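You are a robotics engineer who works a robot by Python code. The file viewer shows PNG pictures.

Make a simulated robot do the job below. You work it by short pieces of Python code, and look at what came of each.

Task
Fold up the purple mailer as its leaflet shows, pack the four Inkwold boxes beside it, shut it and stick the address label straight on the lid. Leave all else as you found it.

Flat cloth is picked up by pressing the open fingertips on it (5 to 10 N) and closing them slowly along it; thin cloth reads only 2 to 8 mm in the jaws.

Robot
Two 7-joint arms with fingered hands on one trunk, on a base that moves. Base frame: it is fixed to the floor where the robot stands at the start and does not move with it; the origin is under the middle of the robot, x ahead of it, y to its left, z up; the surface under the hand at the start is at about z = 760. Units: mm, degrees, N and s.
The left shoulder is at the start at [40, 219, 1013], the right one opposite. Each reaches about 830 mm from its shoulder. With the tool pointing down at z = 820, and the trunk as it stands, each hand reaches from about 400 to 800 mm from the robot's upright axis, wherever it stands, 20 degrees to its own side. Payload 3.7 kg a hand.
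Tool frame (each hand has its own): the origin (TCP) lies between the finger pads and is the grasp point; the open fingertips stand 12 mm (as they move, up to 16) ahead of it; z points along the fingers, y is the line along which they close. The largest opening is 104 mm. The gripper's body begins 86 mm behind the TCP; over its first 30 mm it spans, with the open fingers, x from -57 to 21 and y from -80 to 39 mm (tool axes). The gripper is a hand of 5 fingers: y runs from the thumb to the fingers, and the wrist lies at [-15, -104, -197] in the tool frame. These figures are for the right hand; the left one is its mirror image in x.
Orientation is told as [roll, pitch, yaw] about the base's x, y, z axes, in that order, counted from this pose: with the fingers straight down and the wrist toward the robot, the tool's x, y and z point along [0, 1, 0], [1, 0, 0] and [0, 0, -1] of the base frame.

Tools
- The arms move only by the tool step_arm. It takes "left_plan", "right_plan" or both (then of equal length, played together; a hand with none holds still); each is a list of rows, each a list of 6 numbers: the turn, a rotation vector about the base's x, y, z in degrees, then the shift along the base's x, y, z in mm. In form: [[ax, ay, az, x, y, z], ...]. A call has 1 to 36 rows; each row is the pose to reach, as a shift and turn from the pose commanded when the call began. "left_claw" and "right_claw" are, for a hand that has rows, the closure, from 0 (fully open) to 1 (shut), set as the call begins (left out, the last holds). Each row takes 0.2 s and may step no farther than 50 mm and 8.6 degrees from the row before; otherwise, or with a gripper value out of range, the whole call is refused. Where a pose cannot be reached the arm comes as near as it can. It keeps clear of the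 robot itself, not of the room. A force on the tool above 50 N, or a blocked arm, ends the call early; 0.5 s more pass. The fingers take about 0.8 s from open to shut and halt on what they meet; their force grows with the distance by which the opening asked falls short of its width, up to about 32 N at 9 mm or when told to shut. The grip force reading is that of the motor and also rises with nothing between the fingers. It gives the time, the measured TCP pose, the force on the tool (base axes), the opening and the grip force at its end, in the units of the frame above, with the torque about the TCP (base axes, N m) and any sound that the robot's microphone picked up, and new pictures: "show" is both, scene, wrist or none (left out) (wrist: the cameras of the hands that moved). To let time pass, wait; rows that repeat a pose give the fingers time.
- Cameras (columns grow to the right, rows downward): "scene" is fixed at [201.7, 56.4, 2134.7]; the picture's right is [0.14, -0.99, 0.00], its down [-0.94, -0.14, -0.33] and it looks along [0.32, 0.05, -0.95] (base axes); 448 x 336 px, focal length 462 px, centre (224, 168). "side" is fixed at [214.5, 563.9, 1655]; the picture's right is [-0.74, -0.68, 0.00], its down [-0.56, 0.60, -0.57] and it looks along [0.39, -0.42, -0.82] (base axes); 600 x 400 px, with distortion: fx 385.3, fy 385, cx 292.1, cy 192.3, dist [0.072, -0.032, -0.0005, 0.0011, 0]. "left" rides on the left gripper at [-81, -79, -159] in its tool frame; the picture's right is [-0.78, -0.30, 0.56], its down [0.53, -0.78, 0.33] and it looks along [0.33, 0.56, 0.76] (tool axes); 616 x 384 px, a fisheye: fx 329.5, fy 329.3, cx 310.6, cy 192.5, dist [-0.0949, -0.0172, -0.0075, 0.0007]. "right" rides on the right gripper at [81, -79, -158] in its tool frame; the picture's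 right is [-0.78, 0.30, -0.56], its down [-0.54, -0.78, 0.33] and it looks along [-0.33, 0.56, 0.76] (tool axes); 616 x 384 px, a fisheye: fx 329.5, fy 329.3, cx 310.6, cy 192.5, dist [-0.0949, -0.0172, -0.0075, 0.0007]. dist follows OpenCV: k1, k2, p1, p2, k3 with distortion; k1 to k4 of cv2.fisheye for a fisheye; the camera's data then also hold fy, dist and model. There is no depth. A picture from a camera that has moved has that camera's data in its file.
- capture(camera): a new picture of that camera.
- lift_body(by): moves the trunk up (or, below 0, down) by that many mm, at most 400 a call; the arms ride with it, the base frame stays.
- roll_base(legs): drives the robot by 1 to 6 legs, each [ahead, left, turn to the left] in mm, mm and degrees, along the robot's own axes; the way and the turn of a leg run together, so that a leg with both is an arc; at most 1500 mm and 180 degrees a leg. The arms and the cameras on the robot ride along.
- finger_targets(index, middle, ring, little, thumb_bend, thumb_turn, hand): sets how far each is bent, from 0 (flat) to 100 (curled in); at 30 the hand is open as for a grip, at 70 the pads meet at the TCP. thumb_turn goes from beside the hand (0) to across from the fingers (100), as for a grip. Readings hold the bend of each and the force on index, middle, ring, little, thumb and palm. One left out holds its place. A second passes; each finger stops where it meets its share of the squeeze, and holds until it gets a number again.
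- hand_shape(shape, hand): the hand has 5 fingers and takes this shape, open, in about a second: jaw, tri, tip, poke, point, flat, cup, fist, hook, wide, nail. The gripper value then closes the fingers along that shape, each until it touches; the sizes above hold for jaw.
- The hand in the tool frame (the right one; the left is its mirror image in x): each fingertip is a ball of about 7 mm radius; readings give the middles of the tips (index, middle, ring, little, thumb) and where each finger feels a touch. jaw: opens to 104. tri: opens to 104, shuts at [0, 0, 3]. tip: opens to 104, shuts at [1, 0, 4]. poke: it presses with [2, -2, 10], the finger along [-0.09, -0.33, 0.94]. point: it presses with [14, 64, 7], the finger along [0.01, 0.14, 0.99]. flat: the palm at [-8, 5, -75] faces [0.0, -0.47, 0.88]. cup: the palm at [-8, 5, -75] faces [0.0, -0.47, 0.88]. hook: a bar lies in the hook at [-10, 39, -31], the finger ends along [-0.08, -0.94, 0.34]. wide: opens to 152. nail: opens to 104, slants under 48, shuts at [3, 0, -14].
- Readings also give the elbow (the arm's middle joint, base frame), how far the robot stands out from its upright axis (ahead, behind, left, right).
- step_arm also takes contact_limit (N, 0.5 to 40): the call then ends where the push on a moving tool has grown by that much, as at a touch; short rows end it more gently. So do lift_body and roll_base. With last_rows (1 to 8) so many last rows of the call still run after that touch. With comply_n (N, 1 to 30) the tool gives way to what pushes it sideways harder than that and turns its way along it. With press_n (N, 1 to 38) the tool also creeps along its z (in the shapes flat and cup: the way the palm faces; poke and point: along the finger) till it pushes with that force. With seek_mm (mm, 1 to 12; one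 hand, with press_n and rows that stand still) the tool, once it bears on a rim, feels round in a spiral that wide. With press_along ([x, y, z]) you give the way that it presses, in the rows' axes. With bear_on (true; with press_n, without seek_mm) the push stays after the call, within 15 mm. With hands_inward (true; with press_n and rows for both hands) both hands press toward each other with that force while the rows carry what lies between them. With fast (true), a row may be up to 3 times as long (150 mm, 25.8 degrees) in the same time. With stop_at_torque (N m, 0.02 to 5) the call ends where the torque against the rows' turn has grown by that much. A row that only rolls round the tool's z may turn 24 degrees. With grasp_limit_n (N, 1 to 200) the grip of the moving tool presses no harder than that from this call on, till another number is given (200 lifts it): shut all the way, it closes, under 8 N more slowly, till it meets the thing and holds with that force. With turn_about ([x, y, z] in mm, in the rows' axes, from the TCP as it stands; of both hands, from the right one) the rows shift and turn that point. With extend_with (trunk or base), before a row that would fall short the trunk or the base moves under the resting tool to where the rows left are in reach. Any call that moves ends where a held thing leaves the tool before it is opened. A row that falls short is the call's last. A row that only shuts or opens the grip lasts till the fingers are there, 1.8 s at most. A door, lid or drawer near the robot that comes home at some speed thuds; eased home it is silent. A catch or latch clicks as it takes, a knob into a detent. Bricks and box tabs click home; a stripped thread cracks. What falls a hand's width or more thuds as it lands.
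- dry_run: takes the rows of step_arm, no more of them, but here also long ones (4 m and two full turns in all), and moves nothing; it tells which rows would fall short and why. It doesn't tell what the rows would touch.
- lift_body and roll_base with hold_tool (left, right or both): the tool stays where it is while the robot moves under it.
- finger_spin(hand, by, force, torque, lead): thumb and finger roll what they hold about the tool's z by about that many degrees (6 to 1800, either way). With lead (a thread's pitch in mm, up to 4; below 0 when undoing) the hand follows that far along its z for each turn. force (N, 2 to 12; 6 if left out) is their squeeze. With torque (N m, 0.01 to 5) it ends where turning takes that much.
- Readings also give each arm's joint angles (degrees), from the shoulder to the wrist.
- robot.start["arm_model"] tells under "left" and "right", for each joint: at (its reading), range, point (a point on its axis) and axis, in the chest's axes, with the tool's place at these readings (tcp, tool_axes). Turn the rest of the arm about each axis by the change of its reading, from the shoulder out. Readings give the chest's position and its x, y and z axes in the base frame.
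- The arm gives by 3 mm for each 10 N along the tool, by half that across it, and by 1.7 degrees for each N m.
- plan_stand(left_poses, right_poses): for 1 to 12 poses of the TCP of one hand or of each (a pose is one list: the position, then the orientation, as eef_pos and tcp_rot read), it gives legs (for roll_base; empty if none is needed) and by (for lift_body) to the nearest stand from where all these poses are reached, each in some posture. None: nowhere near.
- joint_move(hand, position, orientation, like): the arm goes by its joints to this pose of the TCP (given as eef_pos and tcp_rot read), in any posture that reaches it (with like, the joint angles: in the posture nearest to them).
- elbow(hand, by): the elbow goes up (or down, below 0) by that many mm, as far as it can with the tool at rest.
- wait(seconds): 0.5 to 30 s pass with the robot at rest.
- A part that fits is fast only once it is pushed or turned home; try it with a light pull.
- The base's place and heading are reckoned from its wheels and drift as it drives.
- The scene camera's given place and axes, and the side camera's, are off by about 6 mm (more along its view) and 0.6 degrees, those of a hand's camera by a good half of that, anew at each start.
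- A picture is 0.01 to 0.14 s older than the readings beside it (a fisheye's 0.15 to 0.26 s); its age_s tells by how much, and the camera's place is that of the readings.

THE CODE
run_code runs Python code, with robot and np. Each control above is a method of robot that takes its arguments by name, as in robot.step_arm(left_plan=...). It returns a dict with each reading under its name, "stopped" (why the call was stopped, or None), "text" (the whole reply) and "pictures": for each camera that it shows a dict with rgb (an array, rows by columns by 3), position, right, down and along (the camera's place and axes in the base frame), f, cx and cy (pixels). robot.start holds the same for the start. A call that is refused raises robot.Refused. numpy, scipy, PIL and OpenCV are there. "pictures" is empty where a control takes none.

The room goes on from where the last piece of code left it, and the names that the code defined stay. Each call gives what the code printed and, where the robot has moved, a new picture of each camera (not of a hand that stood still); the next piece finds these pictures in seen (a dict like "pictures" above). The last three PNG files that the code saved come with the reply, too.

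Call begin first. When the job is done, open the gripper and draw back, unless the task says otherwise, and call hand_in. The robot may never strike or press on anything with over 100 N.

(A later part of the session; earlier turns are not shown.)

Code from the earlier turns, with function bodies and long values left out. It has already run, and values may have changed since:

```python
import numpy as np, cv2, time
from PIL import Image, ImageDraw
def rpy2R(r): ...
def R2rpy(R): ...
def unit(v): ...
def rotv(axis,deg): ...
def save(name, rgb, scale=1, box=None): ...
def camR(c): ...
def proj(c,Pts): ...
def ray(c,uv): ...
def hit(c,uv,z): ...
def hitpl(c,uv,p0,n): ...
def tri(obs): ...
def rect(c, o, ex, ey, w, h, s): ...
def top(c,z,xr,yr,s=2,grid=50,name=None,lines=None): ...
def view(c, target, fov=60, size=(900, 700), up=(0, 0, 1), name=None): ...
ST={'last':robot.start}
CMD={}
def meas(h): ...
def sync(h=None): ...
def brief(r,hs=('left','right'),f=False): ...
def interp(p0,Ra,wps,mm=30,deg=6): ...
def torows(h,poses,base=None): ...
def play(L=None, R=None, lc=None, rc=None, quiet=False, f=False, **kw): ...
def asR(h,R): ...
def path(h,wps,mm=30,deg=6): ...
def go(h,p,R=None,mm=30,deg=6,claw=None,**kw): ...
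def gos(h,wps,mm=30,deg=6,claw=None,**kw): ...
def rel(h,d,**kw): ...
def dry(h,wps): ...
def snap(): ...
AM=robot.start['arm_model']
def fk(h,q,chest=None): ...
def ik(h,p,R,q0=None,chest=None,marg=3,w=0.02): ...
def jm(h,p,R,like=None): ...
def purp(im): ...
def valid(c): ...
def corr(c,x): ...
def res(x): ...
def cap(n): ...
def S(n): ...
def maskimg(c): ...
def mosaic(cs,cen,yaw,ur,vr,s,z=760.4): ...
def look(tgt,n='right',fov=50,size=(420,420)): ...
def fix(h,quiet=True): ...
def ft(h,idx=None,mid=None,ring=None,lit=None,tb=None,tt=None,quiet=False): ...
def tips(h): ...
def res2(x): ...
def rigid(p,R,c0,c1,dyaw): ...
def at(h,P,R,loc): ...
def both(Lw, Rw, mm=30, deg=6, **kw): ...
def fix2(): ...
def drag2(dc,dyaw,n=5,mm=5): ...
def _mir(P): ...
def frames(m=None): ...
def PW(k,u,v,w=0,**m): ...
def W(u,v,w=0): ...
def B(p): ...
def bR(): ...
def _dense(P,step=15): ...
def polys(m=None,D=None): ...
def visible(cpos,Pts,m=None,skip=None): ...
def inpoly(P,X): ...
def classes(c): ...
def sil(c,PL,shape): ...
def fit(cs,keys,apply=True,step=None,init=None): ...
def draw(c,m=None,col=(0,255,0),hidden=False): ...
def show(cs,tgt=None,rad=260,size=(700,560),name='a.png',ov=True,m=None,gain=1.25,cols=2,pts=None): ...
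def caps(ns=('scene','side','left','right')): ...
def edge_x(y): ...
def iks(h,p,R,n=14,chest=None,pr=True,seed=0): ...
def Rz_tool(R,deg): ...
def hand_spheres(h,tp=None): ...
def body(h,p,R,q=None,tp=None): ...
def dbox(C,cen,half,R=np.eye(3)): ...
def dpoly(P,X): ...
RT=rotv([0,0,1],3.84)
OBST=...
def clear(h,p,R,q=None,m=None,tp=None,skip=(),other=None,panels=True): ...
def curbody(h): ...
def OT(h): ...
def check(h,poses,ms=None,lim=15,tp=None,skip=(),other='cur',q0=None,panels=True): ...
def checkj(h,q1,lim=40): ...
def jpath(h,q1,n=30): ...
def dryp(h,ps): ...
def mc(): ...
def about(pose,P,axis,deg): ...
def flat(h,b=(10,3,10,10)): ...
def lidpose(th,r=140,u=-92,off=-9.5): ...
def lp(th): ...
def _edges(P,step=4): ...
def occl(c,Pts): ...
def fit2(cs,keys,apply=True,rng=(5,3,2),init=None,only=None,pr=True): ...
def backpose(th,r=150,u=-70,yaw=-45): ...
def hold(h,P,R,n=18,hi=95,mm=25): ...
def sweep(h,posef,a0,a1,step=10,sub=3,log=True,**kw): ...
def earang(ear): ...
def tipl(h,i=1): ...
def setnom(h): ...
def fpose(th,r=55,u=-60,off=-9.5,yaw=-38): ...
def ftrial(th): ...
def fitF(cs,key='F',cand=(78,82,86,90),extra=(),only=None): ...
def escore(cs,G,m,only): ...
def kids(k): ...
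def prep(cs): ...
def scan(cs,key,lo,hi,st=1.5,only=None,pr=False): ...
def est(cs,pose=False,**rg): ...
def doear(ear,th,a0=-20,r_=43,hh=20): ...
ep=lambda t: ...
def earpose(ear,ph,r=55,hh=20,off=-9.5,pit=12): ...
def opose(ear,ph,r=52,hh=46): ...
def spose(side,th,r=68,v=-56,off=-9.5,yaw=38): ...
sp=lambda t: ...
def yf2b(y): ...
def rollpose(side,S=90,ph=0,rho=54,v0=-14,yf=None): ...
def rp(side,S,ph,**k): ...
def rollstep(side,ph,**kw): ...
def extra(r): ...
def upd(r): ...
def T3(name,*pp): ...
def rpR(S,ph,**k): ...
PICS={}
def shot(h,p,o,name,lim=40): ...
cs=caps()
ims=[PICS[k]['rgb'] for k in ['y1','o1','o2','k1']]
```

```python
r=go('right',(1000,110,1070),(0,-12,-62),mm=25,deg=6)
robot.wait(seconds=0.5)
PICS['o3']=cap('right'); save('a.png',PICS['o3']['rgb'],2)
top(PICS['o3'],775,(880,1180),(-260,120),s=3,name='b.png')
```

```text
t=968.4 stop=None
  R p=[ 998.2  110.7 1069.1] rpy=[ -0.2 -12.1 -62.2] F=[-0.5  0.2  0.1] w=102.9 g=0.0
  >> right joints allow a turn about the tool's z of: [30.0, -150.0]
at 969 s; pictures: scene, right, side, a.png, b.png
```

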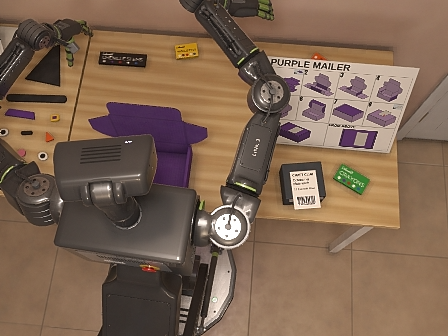

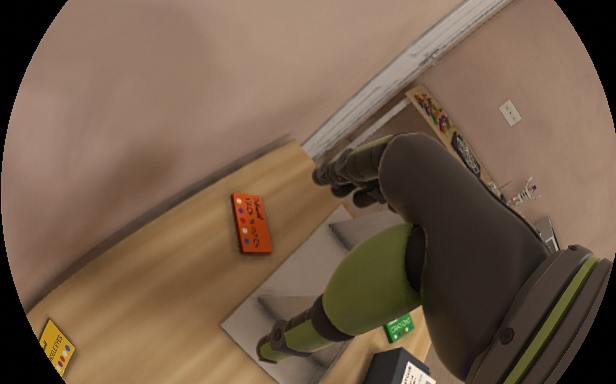

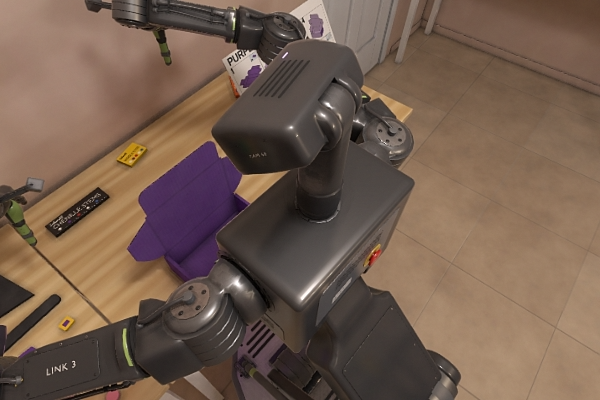

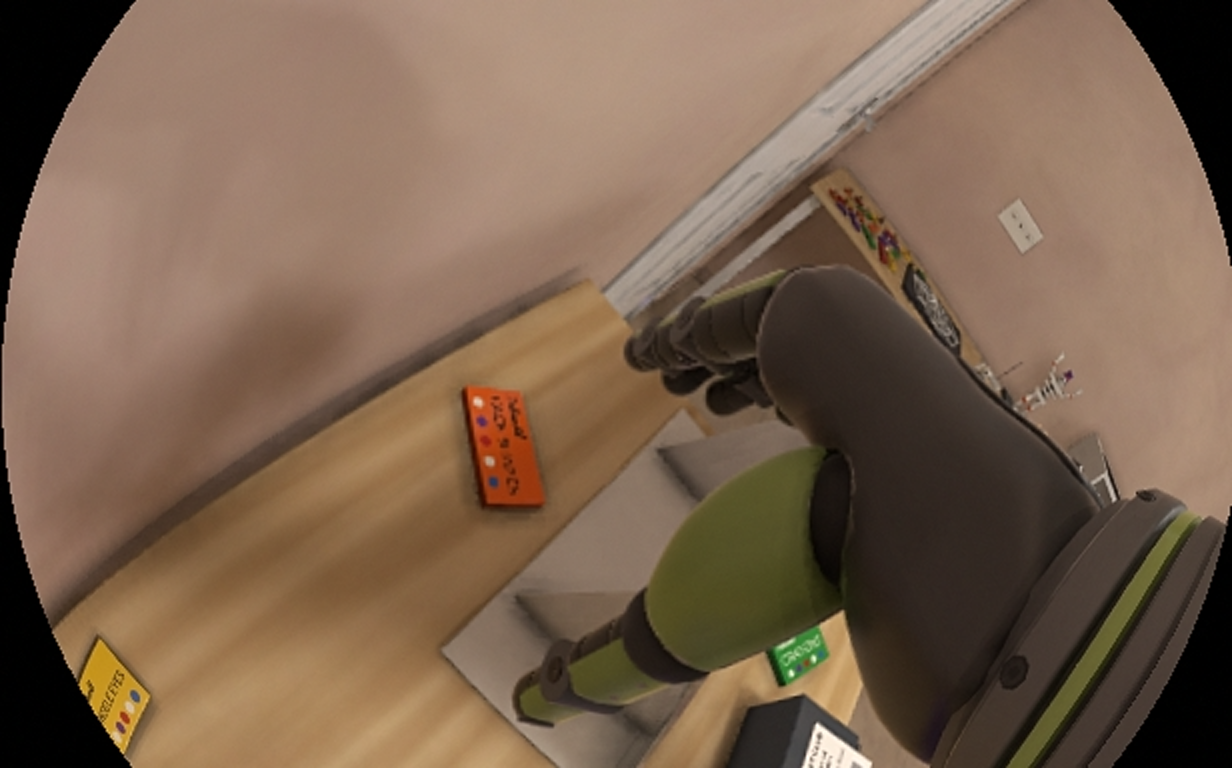

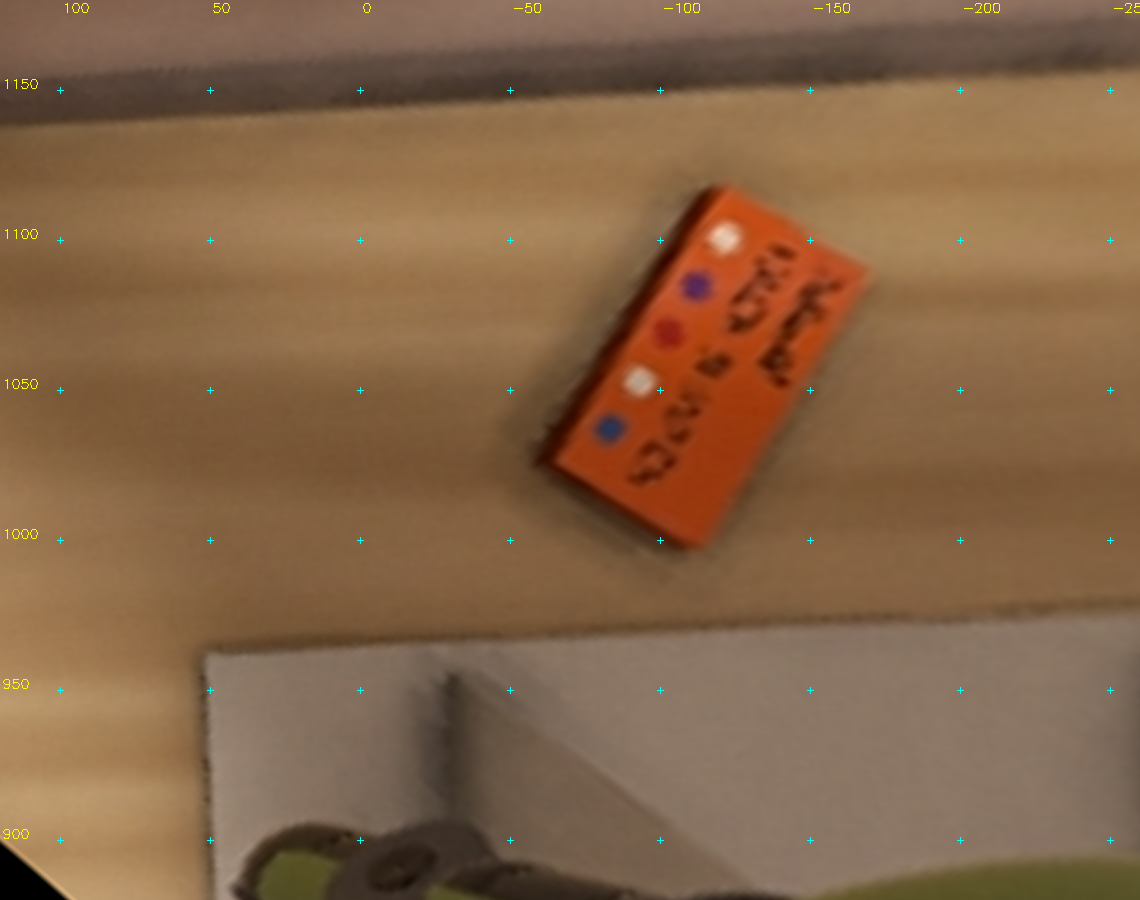

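```python
a=top(PICS['k1'],778,(960,1070),(440,640),s=5,grid=20)
b=top(cs[2],778,(960,1070),(440,640),s=5,grid=20)
Image.fromarray(np.vstack([a,b])).save('a.png')
ims=[top(PICS[k],777,(1010,1130),(260,380),s=5,grid=20) for k in ('y1','o1','o2','k1')]
Image.fromarray(np.vstack([np.hstack(ims[:2]),np.hstack(ims[2:])])).save('b.png')
for h in ('left','right'):
    p,R,pts,ax=fk(h,ST['last'][h+'_joint angles']); print(h,pts, np.linalg.norm(pts[3]-pts[1]),np.linalg.norm(pts[5]-pts[3]))
print(ST['last']['text'])
```

```text
left [[ 414.5  450.4 1095.9]
 [ 415.   519.  1095.8]
 [ 461.7  600.1 1078.4]
 [ 587.9  780.2 1041.8]
 [ 678.4  753.2 1058.2]
 [ 849.2  659.9 1100.4]
 [ 881.1  651.4 1056.4]] 317.8230053380777 293.52834028390487
right [[ 411.9  149.2 1096.1]
 [ 411.4   80.7 1096.1]
 [ 502.    59.2 1115.4]
 [ 717.4   28.2 1164.2]
 [ 791.3   83.2 1190.6]
 [ 916.9  228.6 1243.1]
 [ 936.4  191.7 1207.2]] 317.9114872195421 293.51529403003696
time: 968.4
left_eef_pos: [947.5, 618.8, 900.0]
left_tcp_rot: [-0.1, 0.1, -15.1]
left_contact_force: [-1.2, 1.2, 0.2]
left_wrist_torque: [0.02, -0.02, -0.01]
left_gripper_width: 101.5
left_grasp_force: 0.1
left_shape: jaw
left_bend: [30.0, 31.0, 30.0, 30.0, 30.0, 97.0]
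left_finger forces: [0.1, 0.0, 0.0, 0.0, 0.0, 0.0]
left_fingertips: [[-5.9, 58.5, 3.2], [11.5, 58.5, 4.1], [27.8, 59.7, -0.2], [42.5, 56.9, -19.5], [0.2, -59.3, 2.2]]
left_joint angles: [69.3, 58.9, -59.8, 91.0, 70.4, -66.3, 14.6]
left_elbow: [586.2, 777.8, 1043.6]
right_eef_pos: [998.2, 110.7, 1069.1]
right_tcp_rot: [-0.2, -12.1, -62.2]
right_contact_force: [-0.5, 0.2, 0.1]
right_wrist_torque: [-0.03, -0.01, -0.01]
right_gripper_width: 102.9
right_grasp_force: 0.0
right_shape: jaw
right_bend: [31.0, 30.0, 30.0, 30.0, 30.0, 97.0]
right_finger forces: [0.1, 0.1, 0.1, 0.0, 0.1, 0.0]
right_fingertips: [[5.4, 57.2, 3.4], [-11.0, 59.1, 3.5], [-28.1, 58.4, 0.6], [-43.3, 56.5, -19.0], [0.4, -58.4, 1.8]]
right_joint angles: [102.0, 12.6, -81.5, 60.7, 43.3, -116.0, 92.0]
right_elbow: [716.3, 25.5, 1164.6]
right joints allow a turn about the tool's z of: [30.0, -150.0]
trunk travel left (down, up): [-330.0, 141.0]
robot x, y, heading: [371.5, 297.5, -0.5]
stands out: [672.0, 382.0, 556.0, 339.0]
chest position: [375.3, 300.8, 1095.4]
chest axes: [[1.0, -0.0084, -0.0025], [0.0084, 1.0, -0.0013], [0.0026, 0.0013, 1.0]]
at 969 s; pictures: a.png, b.png
```

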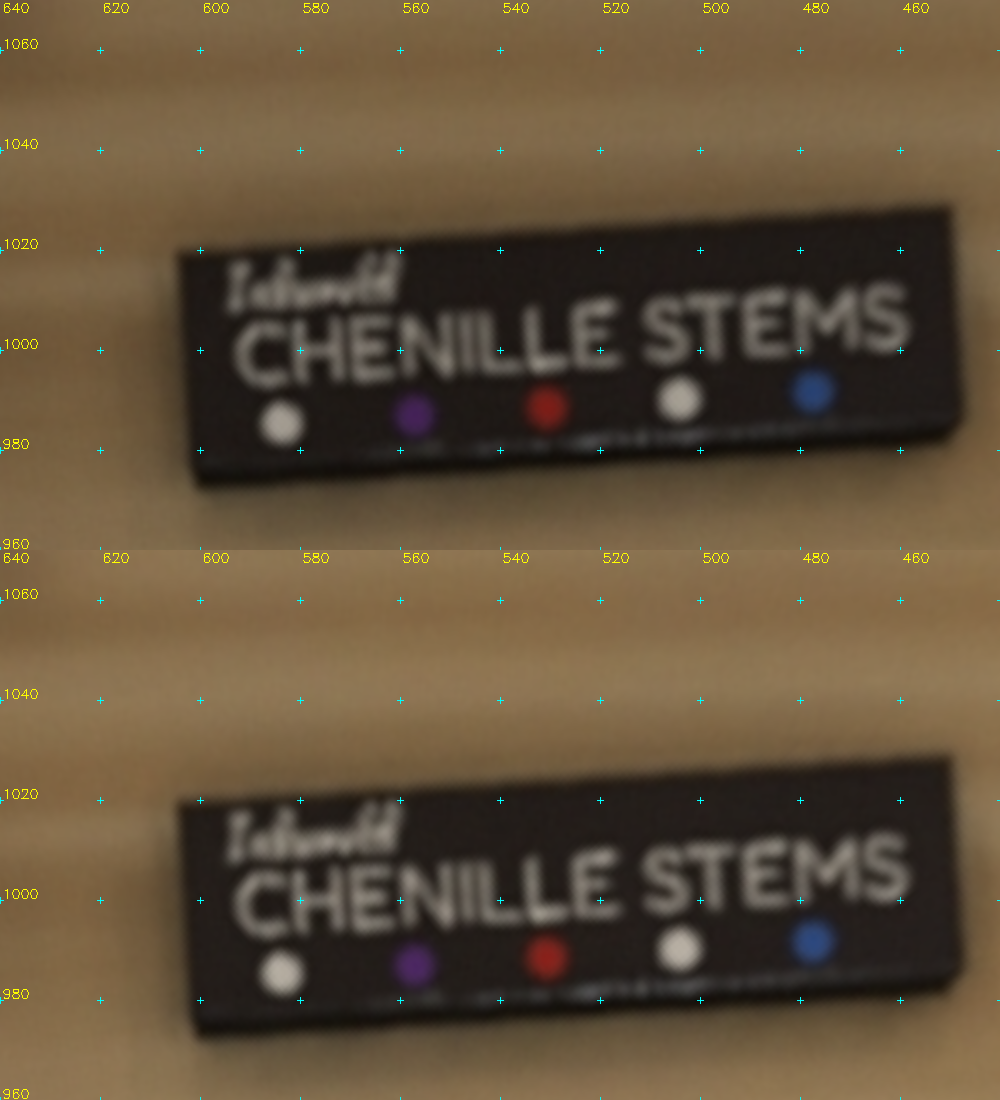

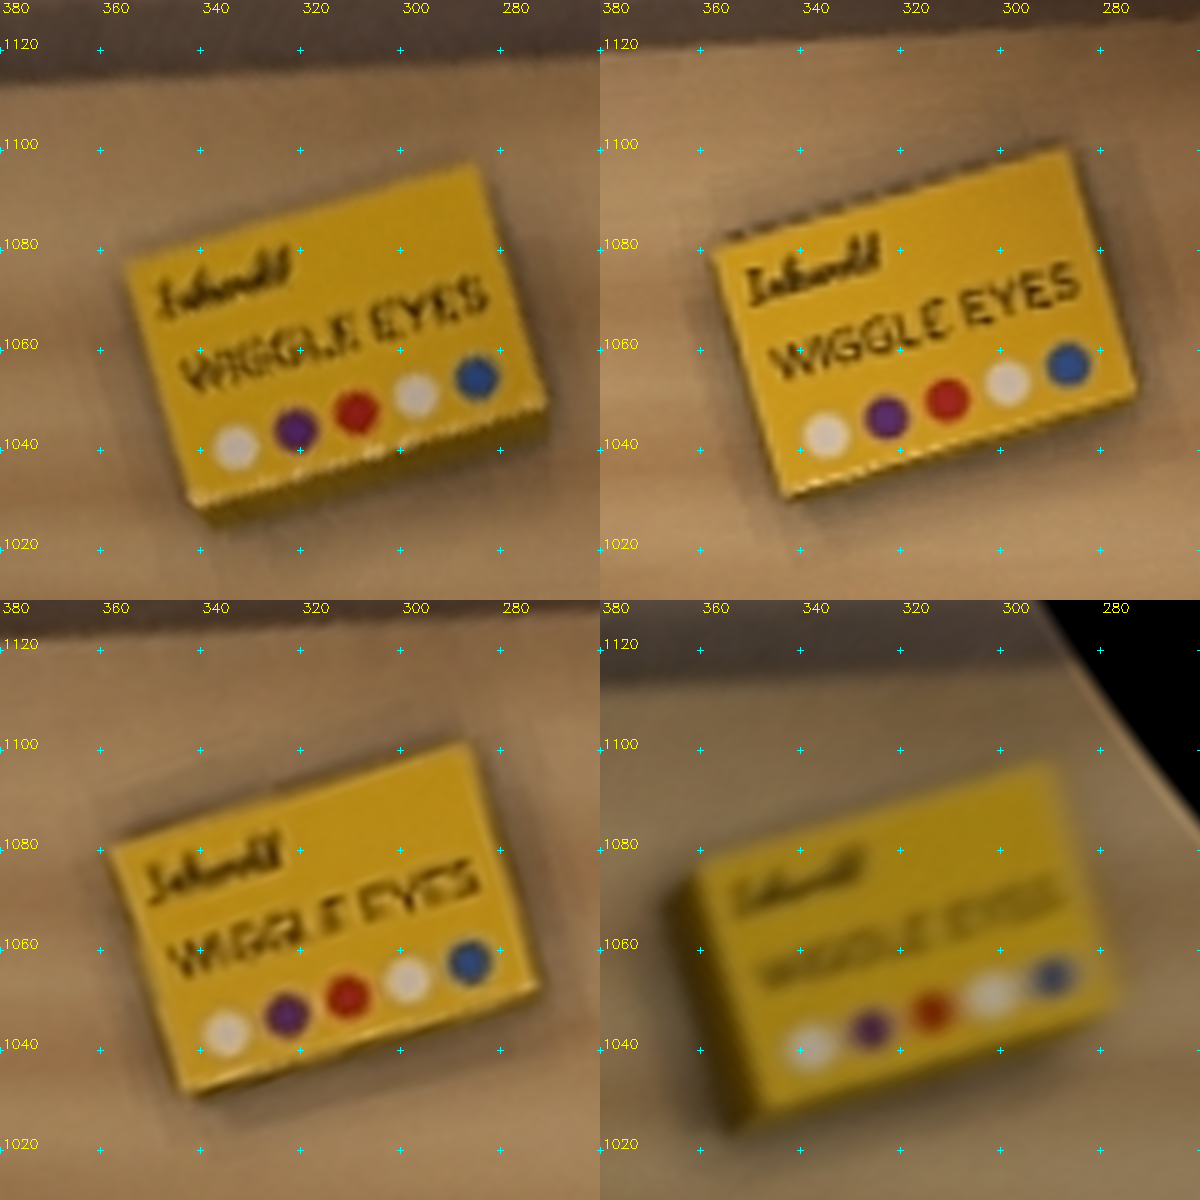

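```python
r=upd(robot.hand_shape(shape='tri',hand='left')); print(r['left_fingertips'],r['left_gripper_width'])
r=upd(robot.hand_shape(shape='tri',hand='right')); print(r['right_fingertips'])
ps=path('left',[((1006,524,850),(0,0,3.2)),((1006,524,805),(0,0,3.2))],mm=20)
check('left',ps,lim=60)
r=play(L=ps,lc=0.3,f=True); print(r['left_fingertips'])
fix('left')
robot.wait(seconds=0.5); c=cap('left'); PICS['k2']=c
top(c,773,(940,1080),(430,630),s=4,grid=20,name='a.png')
```

```text
[[-7.5, 58.2, 3.2], [9.1, 58.7, 3.8], [25.4, -7.3, -52.9], [36.0, -8.9, -55.9], [0.2, -59.3, 2.2]] 101.8
[[7.6, 56.7, 3.5], [-7.7, 59.0, 4.4], [-24.3, -7.3, -50.1], [-37.1, -9.3, -57.2], [0.4, -58.4, 1.8]]
left n=10 ikerr 0 (44, 'J6', 6) [ 65.  38. -67.  79.  44. -66.  46.] table:33(tip1@9) wall:56(f1@6)
t=973.2 stop=None
  L p=[1004.7  523.2  806.6] rpy=[0.1 0.2 3.3] F=[-0.1 -0.3  0.5] w=72.0 g=0.0
    ff=[0.  0.1 0.1 0.  0.  0.1] bend=[42. 42. 95. 96. 43. 99.] q=[ 64.7  38.  -65.8  80.7  43.7 -67.   45.8]
  >> left joints allow a turn about the tool's z of: [80.0, -90.0]
[[-8.1, 43.3, 3.3], [9.4, 43.8, 3.2], [25.2, -7.2, -55.2], [35.3, -8.8, -60.5], [0.2, -43.8, 2.5]]
at 974 s; pictures: scene, left, side, a.png
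```

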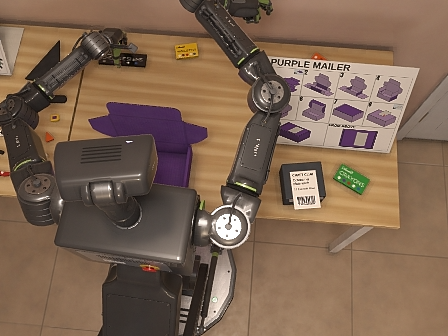

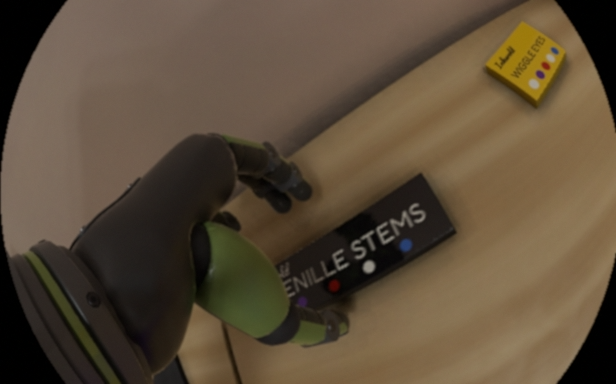

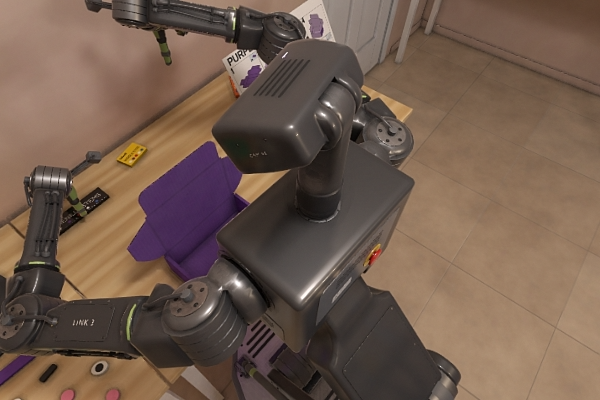

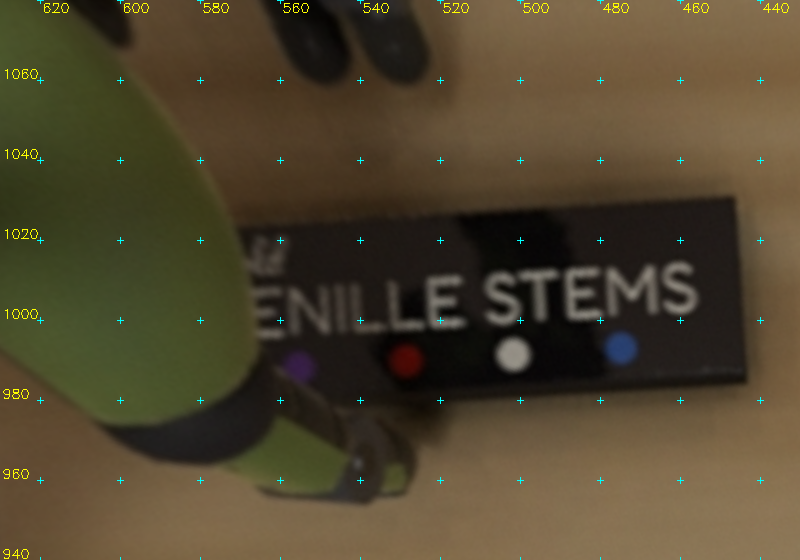

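```python
def pick(h,p,R,claw,lim=12,up=40):
    R=asR(h,R)
    go(h,[p[0],p[1],785],R,mm=15,claw=claw,contact_limit=4,quiet=True)
    r=go(h,[p[0],p[1],766],R,mm=2,contact_limit=3)
    z=meas(h)[0][2]; print('touch z',z)
    go(h,[p[0],p[1],z+1.8],R,quiet=True)
    r=play(**{h[0].upper():[CMD[h]]*6,h[0]+'c':1.0},grasp_limit_n=lim,f=True); print(r[h+'_fingertips'])
    return r
r=pick('left',(1005.5,524.5),(0,0,3.2),0.3)
```

```text
t=977.7 stop=stopped in row 9 (left hand): the force on the tool changed by as much as was asked; the commanded pose now lies on the row's line, as far along as the tool got
  L p=[1006.9  524.8  771.9] rpy=[ 0.  -0.3  3.1] F=[0.1 0.2 2.2] w=71.9 g=0.1
  >> left joints allow a turn about the tool's z of: [80.0, -90.0]
  >> stopped in row 9 (left hand): the force on the tool changed by as much as was asked; the commanded pose now lies on the row's line, as far along as the tool got
touch z 771.9
t=980.7 stop=None
  L p=[1005.8  523.8  772.8] rpy=[-0.1  0.1  3.2] F=[ 0.8  0.1 -0.5] w=39.3 g=11.9
    ff=[ 5.4  5.2  0.1  0.1 10.7  0. ] bend=[ 56.  56. 100. 100.  55. 100.] q=[ 62.8  37.6 -68.1  78.2  42.3 -62.4  46.8]
  >> left joints allow a turn about the tool's z of: [80.0, -90.0]
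[[-7.8, 25.7, 3.1], [8.5, 25.5, 4.1], [25.2, -7.9, -64.0], [36.7, -7.5, -69.0], [-0.7, -29.2, 3.3]]
at 981 s; pictures: scene, left, side
```

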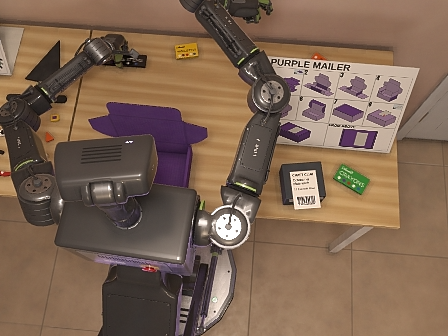

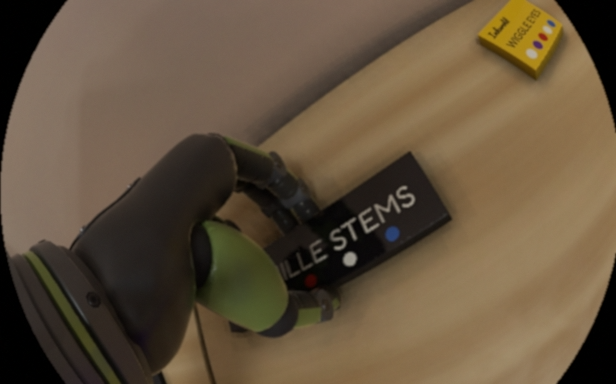

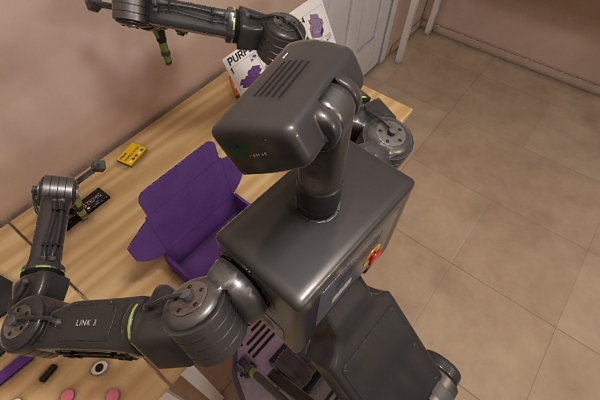

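```python
rel('left',[0,0,30],mm=8)
r=gos('left',[((960,600,900),(0,0,3))],mm=20,f=True)
import contextlib,copy
def stand():
    return np.array(ST['last']['robot x, y, heading'],float)
@contextlib.contextmanager
def fake(x,y,hd,cz=None):
    old=ST['last']; s=stand(); r=dict(old); Rz=rotv([0,0,1],hd-s[2]); o0=np.array([s[0],s[1],0]); o1=np.array([x,y,0 if cz is None else cz-old['chest position'][2]])
    f=lambda p: Rz@(np.array(p)-o0)+o1
    r['chest position']=f(old['chest position']); r['chest axes']=np.array(old['chest axes'])@Rz.T; r['robot x, y, heading']=[x,y,hd]
    for h in ('left','right'):
        r[h+'_eef_pos']=f(old[h+'_eef_pos']); r[h+'_tcp_rot']=R2rpy(Rz@rpy2R(old[h+'_tcp_rot']))
    ST['last']=r
    try: yield
    finally: ST['last']=old
for st in [(371,297,20,None),(371,297,25,None),(371,320,20,1130),(371,297,30,1130)]:
    with fake(*st):
        print(st, meas('right')[0],meas('left')[0])
        ps=interp(*meas('right'),[(np.array([1040,300,950.]),rpy2R((0,0,16.5))),(np.array([1067,315,850.]),rpy2R((0,0,16.5))),(np.array([1067,315,773.]),rpy2R((0,0,16.5)))])
        q=check('right',ps,lim=70); print(fk('right',q)[2][3])
```

```text
t=981.9 stop=None
  L p=[1004.5  524.5  803.8] rpy=[-0.1  0.1  3.2] F=[ 0.3 -0.1  0.3] w=39.3 g=12.0
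  >> left joints allow a turn about the tool's z of: [80.0, -90.0]
t=983.7 stop=None
  L p=[960.9 599.  900.7] rpy=[-0.1  0.   3.2] F=[ 0.7  0.  -0.7] w=39.3 g=11.9
    ff=[ 5.4  5.2  0.   0.1 10.6  0. ] bend=[ 56.  56. 100. 100.  55. 100.] q=[ 70.4  53.4 -61.2  93.5  55.5 -74.3  40.1]
  >> left joints allow a turn about the tool's z of: [100.0, -130.0]
(371, 297, 20, None) [1025.2  340.1 1069.8] [817.5 785.8 900.7]
right n=17 ikerr 0 (3, 'J6', 0) [ 72.  34. -83.  68.  51. -54.  48.] table:1(tip1@16) leaflet:50(fore@16) wall:9(tip1@13)
[ 785.5   48.  1014.5]
(371, 297, 25, None) [1019.   397.  1069.8] [773.2 822.9 900.7]
right n=17 ikerr 0 (3, 'J6', 0) [ 72.  42. -84.  74.  50. -55.  52.] table:1(tip1@16) leaflet:41(fore@16) wall:9(tip1@13)
[ 799.1   38.9 1021.9]
(371, 320, 20, 1130) [1025.2  363.1 1105.2] [817.5 808.8 936.1]
right n=17 ikerr 0 (3, 'J6', 0) [ 69.  35. -84.  67.  50. -49.  48.] table:1(tip1@16) leaflet:67(fore@16) wall:9(tip1@13)
[ 779.3   59.2 1037.3]
(371, 297, 30, 1130) [1007.8  453.1 1105.2] [725.8 855.9 936.1]
right n=16 ikerr 0 (3, 'J6', 0) [ 69.  49. -87.  77.  47. -50.  58.] table:1(tip1@15) leaflet:46(fore@15) wall:9(tip1@12)
[ 809.7   39.8 1051.9]
at 984 s; pictures: scene, left, side
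```

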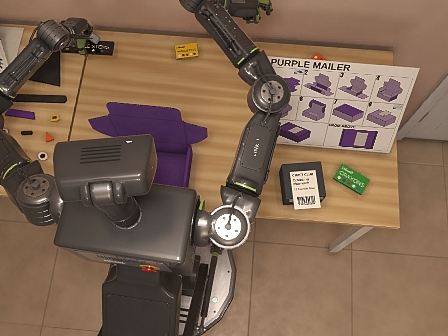

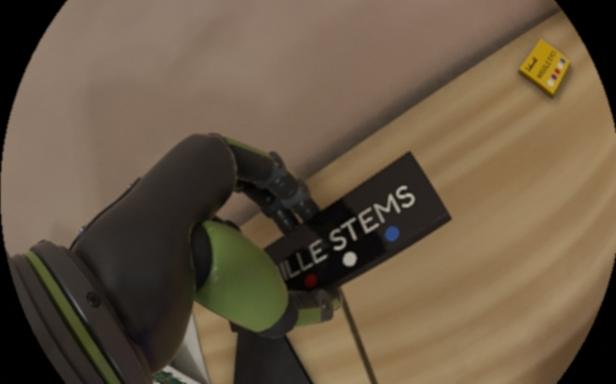

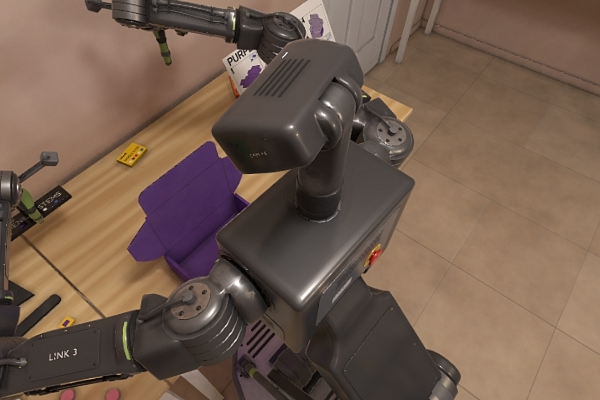

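```python
ps=path('right',[((960,120,1080),(0,0,-10))]); check('right',ps,lim=70); play(R=ps)
def drive(x,y,hd,**kw):
    s=stand(); d=rotv([0,0,1],-s[2])@np.array([x-s[0],y-s[1],0]); 
    legs=[]
    if np.hypot(d[0],d[1])>1: legs.append([float(d[0]),float(d[1]),0.])
    if abs(hd-s[2])>.3: legs.append([0.,0.,float(hd-s[2])])
    r=upd(robot.roll_base(legs=legs,**kw)); sync(); brief(r); print(stand(),r['chest position']); return r
def lift(by,**kw):
    r=upd(robot.lift_body(by=float(by),**kw)); sync(); print('lift',r['stopped'],r['chest position'],r['trunk travel left (down, up)']); return r
lift(1130-ST['last']['chest position'][2])
drive(368,312,18)
ps=path('right',[((1030,305,930),(0,0,16.5))]); check('right',ps,lim=70); r=play(R=ps,rc=0.26,f=True); print(r['right_elbow'])
robot.wait(seconds=0.5); c=cap('right'); PICS['y2']=c
top(c,773,(1000,1160),(230,400),s=5,grid=20,name='a.png')
```

```text
right n=9 ikerr 0 (3, 'J6', 0) [102.  33. -74.  84.  66. -94.  55.] 
t=985.9 stop=None
  R p=[ 959.6  119.4 1080.1] rpy=[-0.2  0.  -9.9] F=[ 0.2 -0.3  0.1] w=102.8 g=0.0
  >> right joints allow a turn about the tool's z of: [90.0, -100.0]
lift None [375.2, 300.2, 1132.0] [-370.0, 102.0]
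t=988.6 stop=None
  L p=[831.7 784.1 938.3] rpy=[-0.2  0.  21.7] F=[0.  0.8 1. ] w=38.9 g=11.9
  R p=[ 982.5  329.3 1118.5] rpy=[-0.3 -0.1  8.4] F=[0.2 0.5 0.7] w=102.8 g=0.0
[363.6 314.2  18.2] [369.5, 316.0, 1131.8]
right n=7 ikerr 0 (26, 'J6', 0) [ 85.  40. -83.  83.  59. -67.  49.] wall:47(tip1@6)
t=990.5 stop=None
  R p=[1031.2  302.3  929. ] rpy=[ 0.   0.2 16.5] F=[ 0.4  0.1 -0.8] w=75.9 g=0.0
    ff=[0.1 0.1 0.1 0.  0.1 0. ] bend=[40. 40. 95. 96. 42. 99.] q=[ 83.8  40.9 -81.7  84.2  58.1 -67.8  48.7]
  >> right joints allow a turn about the tool's z of: [100.0, -90.0]
[772.0, 10.9, 1110.8]
at 991 s; pictures: scene, right, left, side, a.png
```

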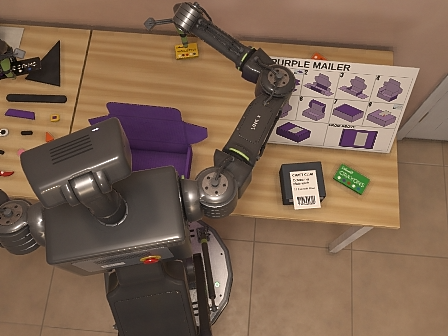

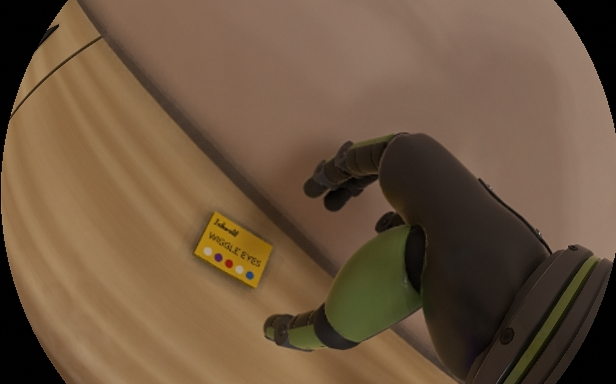

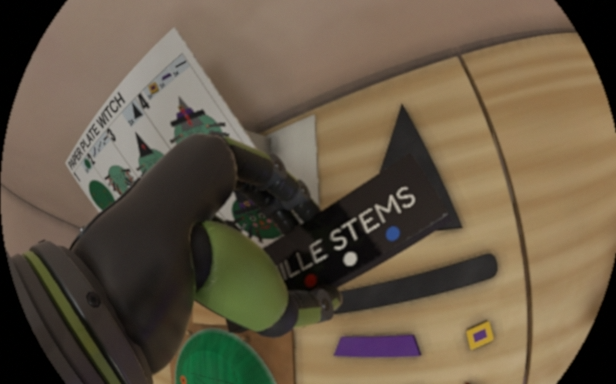

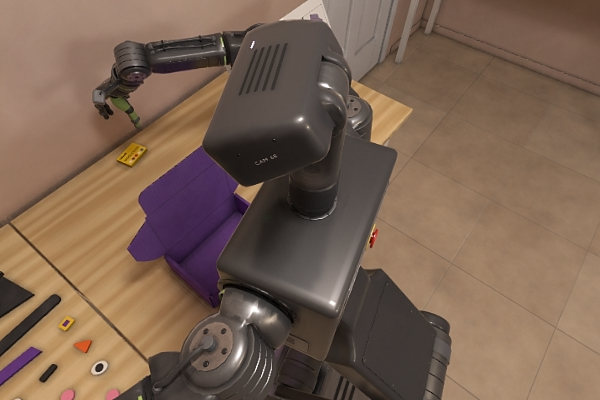

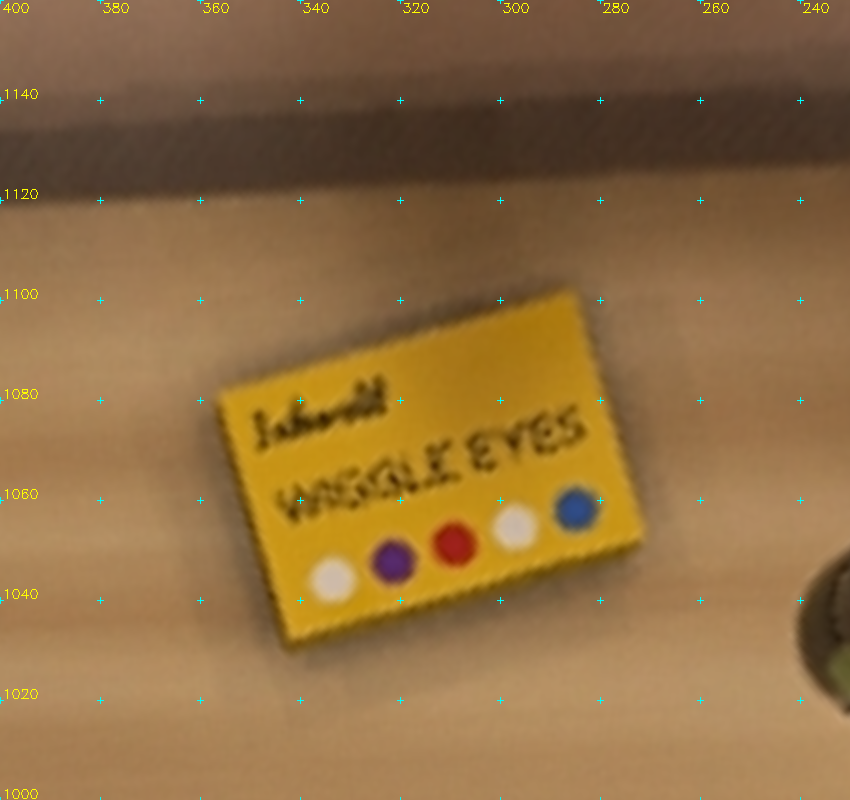

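```python
cl=cap('left')
print('witch top right corner',hit(cl,(177,30),1010),'plate corner',hit(cl,(315,116),763))
OBST['wall']=(np.array([500.5,475.6,1000])+RT@[733,0,0],[100,3000,1000],RT)
ps=path('left',[((830,720,950),(0,0,12))]); check('left',ps,lim=60); play(L=ps)
ps=path('right',[((1067,313.7,860),(0,0,16.3)),((1067,313.7,805),(0,0,16.3))],mm=20); check('right',ps,lim=70); r=play(R=ps,f=True); print(r['right_elbow'])
check('right',path('right',[((1067,313.7,772),(0,0,16.3))]),lim=70)
```

```text
witch top right corner [1075.9  919.1 1010. ] plate corner [1084.1  892.6  763. ]
left n=3 ikerr 0 (39, 'J6', 2) [ 71.  51. -61. 100.  57. -76.  38.] 
t=992.6 stop=None
  L p=[827.9 720.  950.5] rpy=[-0.1  0.2 12. ] F=[ 0.5 -0.1 -1. ] w=37.9 g=11.7
  >> left joints allow a turn about the tool's z of: [120.0, -150.0]
right n=7 ikerr 0 (50, 'J6', 0) [ 73.  32. -85.  65.  52. -52.  46.] table:33(tip1@6) wall:14(f1@3)
t=995.2 stop=None
  R p=[1066.5  311.9  806.9] rpy=[-0.1  0.1 16.5] F=[ 0.7 -0.2  1. ] w=75.8 g=0.1
    ff=[0.  0.  0.  0.  0.1 0.1] bend=[40. 40. 95. 96. 42. 99.] q=[ 73.8  32.8 -85.5  66.3  53.1 -52.   46.4]
  >> right joints allow a turn about the tool's z of: [70.0, -60.0]
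[775.6, 54.7, 1058.8]
right n=2 ikerr 0 (53, 'J2', 1) [ 71.  30. -86.  62.  51. -48.  47.] table:0(tip1@1) wall:14(f1@0)
at 995 s; pictures: scene, right, left, side
```

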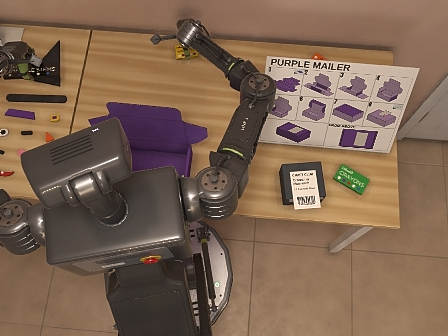

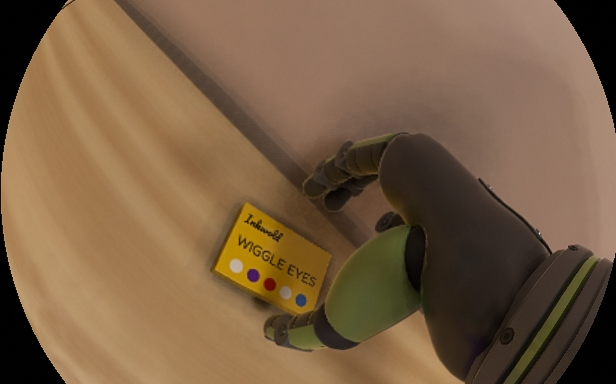

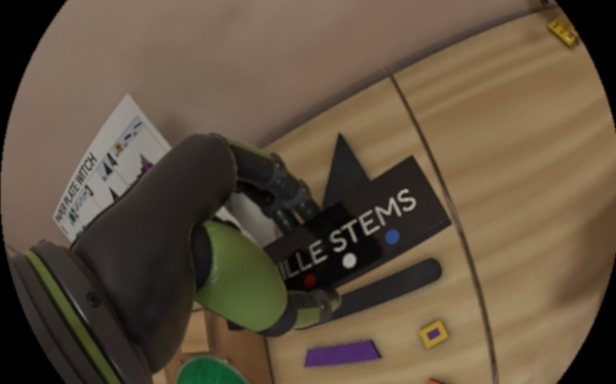

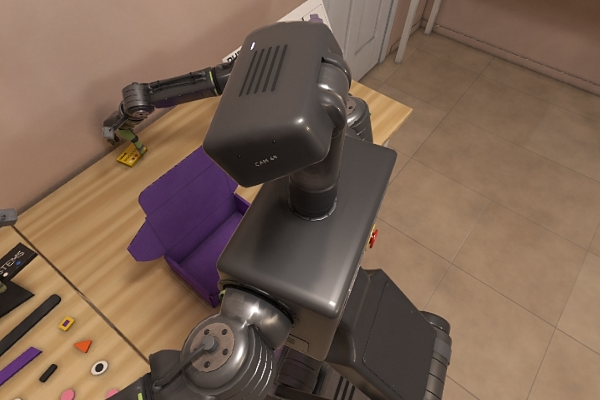

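```python
r=upd(robot.wait(seconds=0.5)); brief(r,['left'],True); print(r['left_fingertips']); print([ (k,r[k]) for k in r if 'touch' in k])
c=cap('left'); save('a.png',c['rgb'],4,(200,130,480,350))
```

```text
t=995.7 stop=None
  L p=[827.9 720.1 950.5] rpy=[-0.1  0.2 12. ] F=[-0.1  0.3 -0.4] w=37.4 g=12.5
    ff=[ 6.   5.3  0.1  0.  11.3  0.1] bend=[ 55.  56. 100. 100.  55. 100.] q=[ 71.3  51.4 -61.3 100.5  57.9 -76.3  38.6]
[[-8.4, 25.8, 3.3], [9.0, 26.3, 4.0], [24.5, -4.4, -66.6], [37.6, -5.8, -70.7], [0.8, -29.2, 3.2]]
[('left_touch', [[-7.9, 20.8, 3.7], [8.2, 22.0, 3.8], None, None, [0.9, -23.4, 2.9]])]
at 996 s; pictures: scene, side, a.png
```

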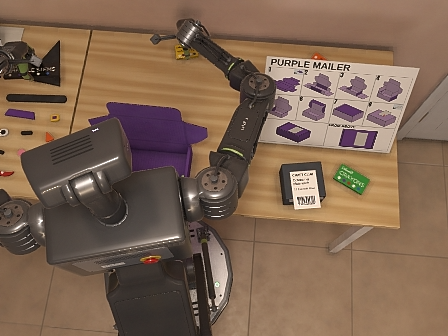

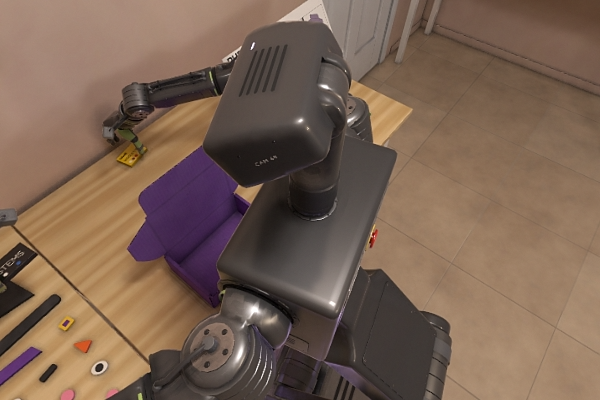

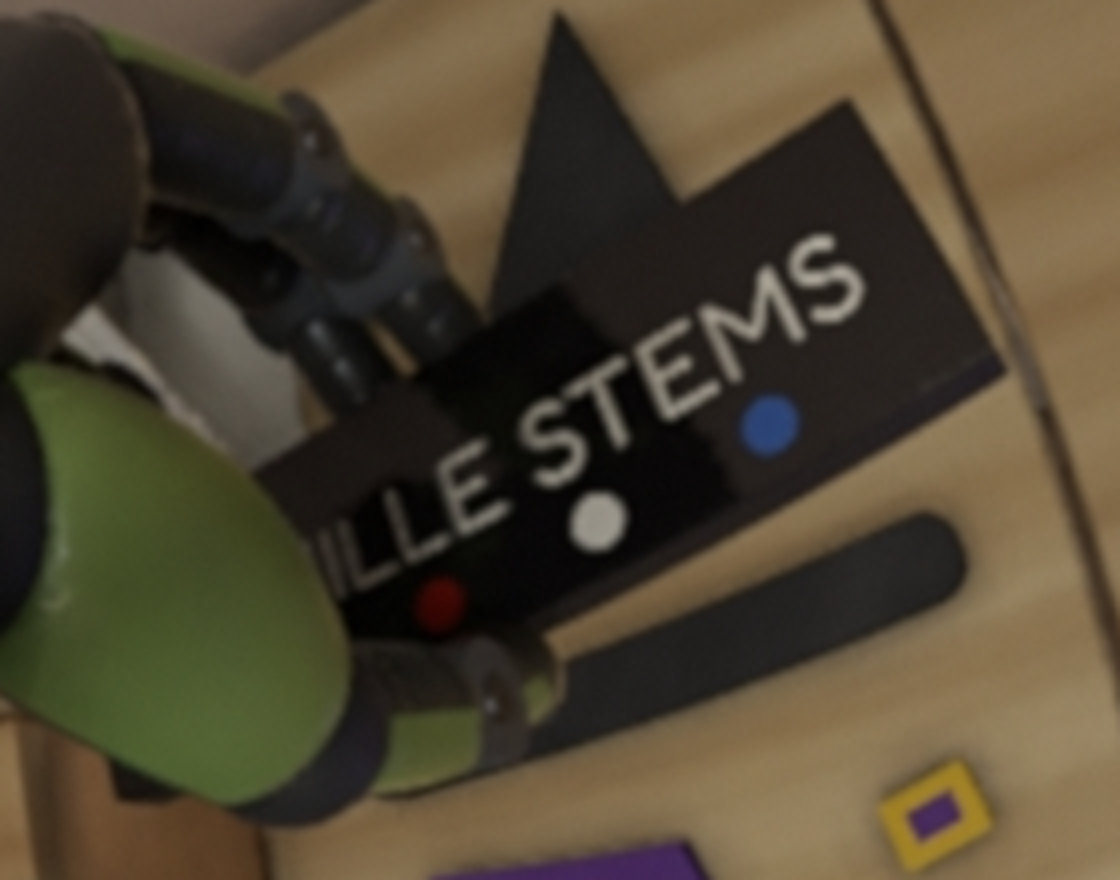

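```python
def pick(h,p,R,claw,lim=12,z0=778):
    R=asR(h,R)
    go(h,[p[0],p[1],790],R,mm=15,claw=claw,quiet=True)
    go(h,[p[0],p[1],z0],R,mm=5,contact_limit=4,quiet=True)
    r=go(h,[p[0],p[1],766],R,mm=2,contact_limit=3)
    z=meas(h)[0][2]; print('touch z',z)
    go(h,[p[0],p[1],z+1.2],R,quiet=True)
    r=play(**{h[0].upper():[CMD[h]]*5,h[0]+'c':1.0},grasp_limit_n=lim,f=True); print(r[h+'_fingertips'],r[h+'_touch'])
    return r
r=pick('right',(1067,314),(0,0,16.3),0.26)
if 40<r['right_gripper_width']<58:
    rel('right',[-5,0,30],mm=10)
    ps=path('right',[((1010,300,900),(0,0,16.3))]); check('right',ps,lim=70); r=play(R=ps,f=True)
```

```text
t=999.4 stop=stopped in row 6 (right hand): the force on the tool changed by as much as was asked; the commanded pose now lies on the row's line, as far along as the tool got
  R p=[1067.6  313.9  771.6] rpy=[ 0.   0.1 16.4] F=[ 0.  -0.8  0.7] w=75.7 g=0.1
  >> right joints allow a turn about the tool's z of: [70.0, -50.0]
  >> stopped in row 6 (right hand): the force on the tool changed by as much as was asked; the commanded pose now lies on the row's line, as far along as the tool got
touch z 771.6
t=1002.3 stop=None
  R p=[1066.7  313.4  772.7] rpy=[ 0.   0.1 16.5] F=[ 0.3 -0.3 -0.3] w=45.8 g=11.6
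    ff=[ 6.   5.3  0.1  0.  11.5  0. ] bend=[ 52.  52. 100. 100.  53. 100.] q=[ 70.4  31.1 -85.4  63.   50.9 -48.7  46.7]
  >> right joints allow a turn about the tool's z of: [70.0, -60.0]
[[8.7, 29.5, 3.2], [-8.1, 29.5, 3.9], [-24.8, -6.9, -62.4], [-36.0, -7.5, -68.4], [-0.2, -30.9, 2.6]] [[9.5, 25.2, 3.6], [-7.1, 25.4, 3.8], None, None, [0.0, -26.4, 3.4]]
t=1003.6 stop=None
  R p=[1060.7  314.5  802.5] rpy=[ 0.   0.1 16.5] F=[-0.2  0.2 -0.5] w=45.8 g=11.8
  >> right joints allow a turn about the tool's z of: [70.0, -60.0]
right n=4 ikerr 0 (48, 'J6', 3) [ 80.  43. -82.  90.  54. -67.  53.] table:55(tip1@0) wall:38(f1@0)
t=1004.9 stop=None
  R p=[1008.6  301.8  900.4] rpy=[ 0.2  0.1 16.5] F=[-0.5  0.3 -0.1] w=45.7 g=12.2
    ff=[ 5.9  5.3  0.   0.  11.4  0.1] bend=[ 52.  52. 100. 100.  53. 100.] q=[ 80.1  43.  -81.7  90.2  53.8 -67.6  53.6]
  >> right joints allow a turn about the tool's z of: [110.0, -100.0]
at 1005 s; pictures: scene, right, side
```

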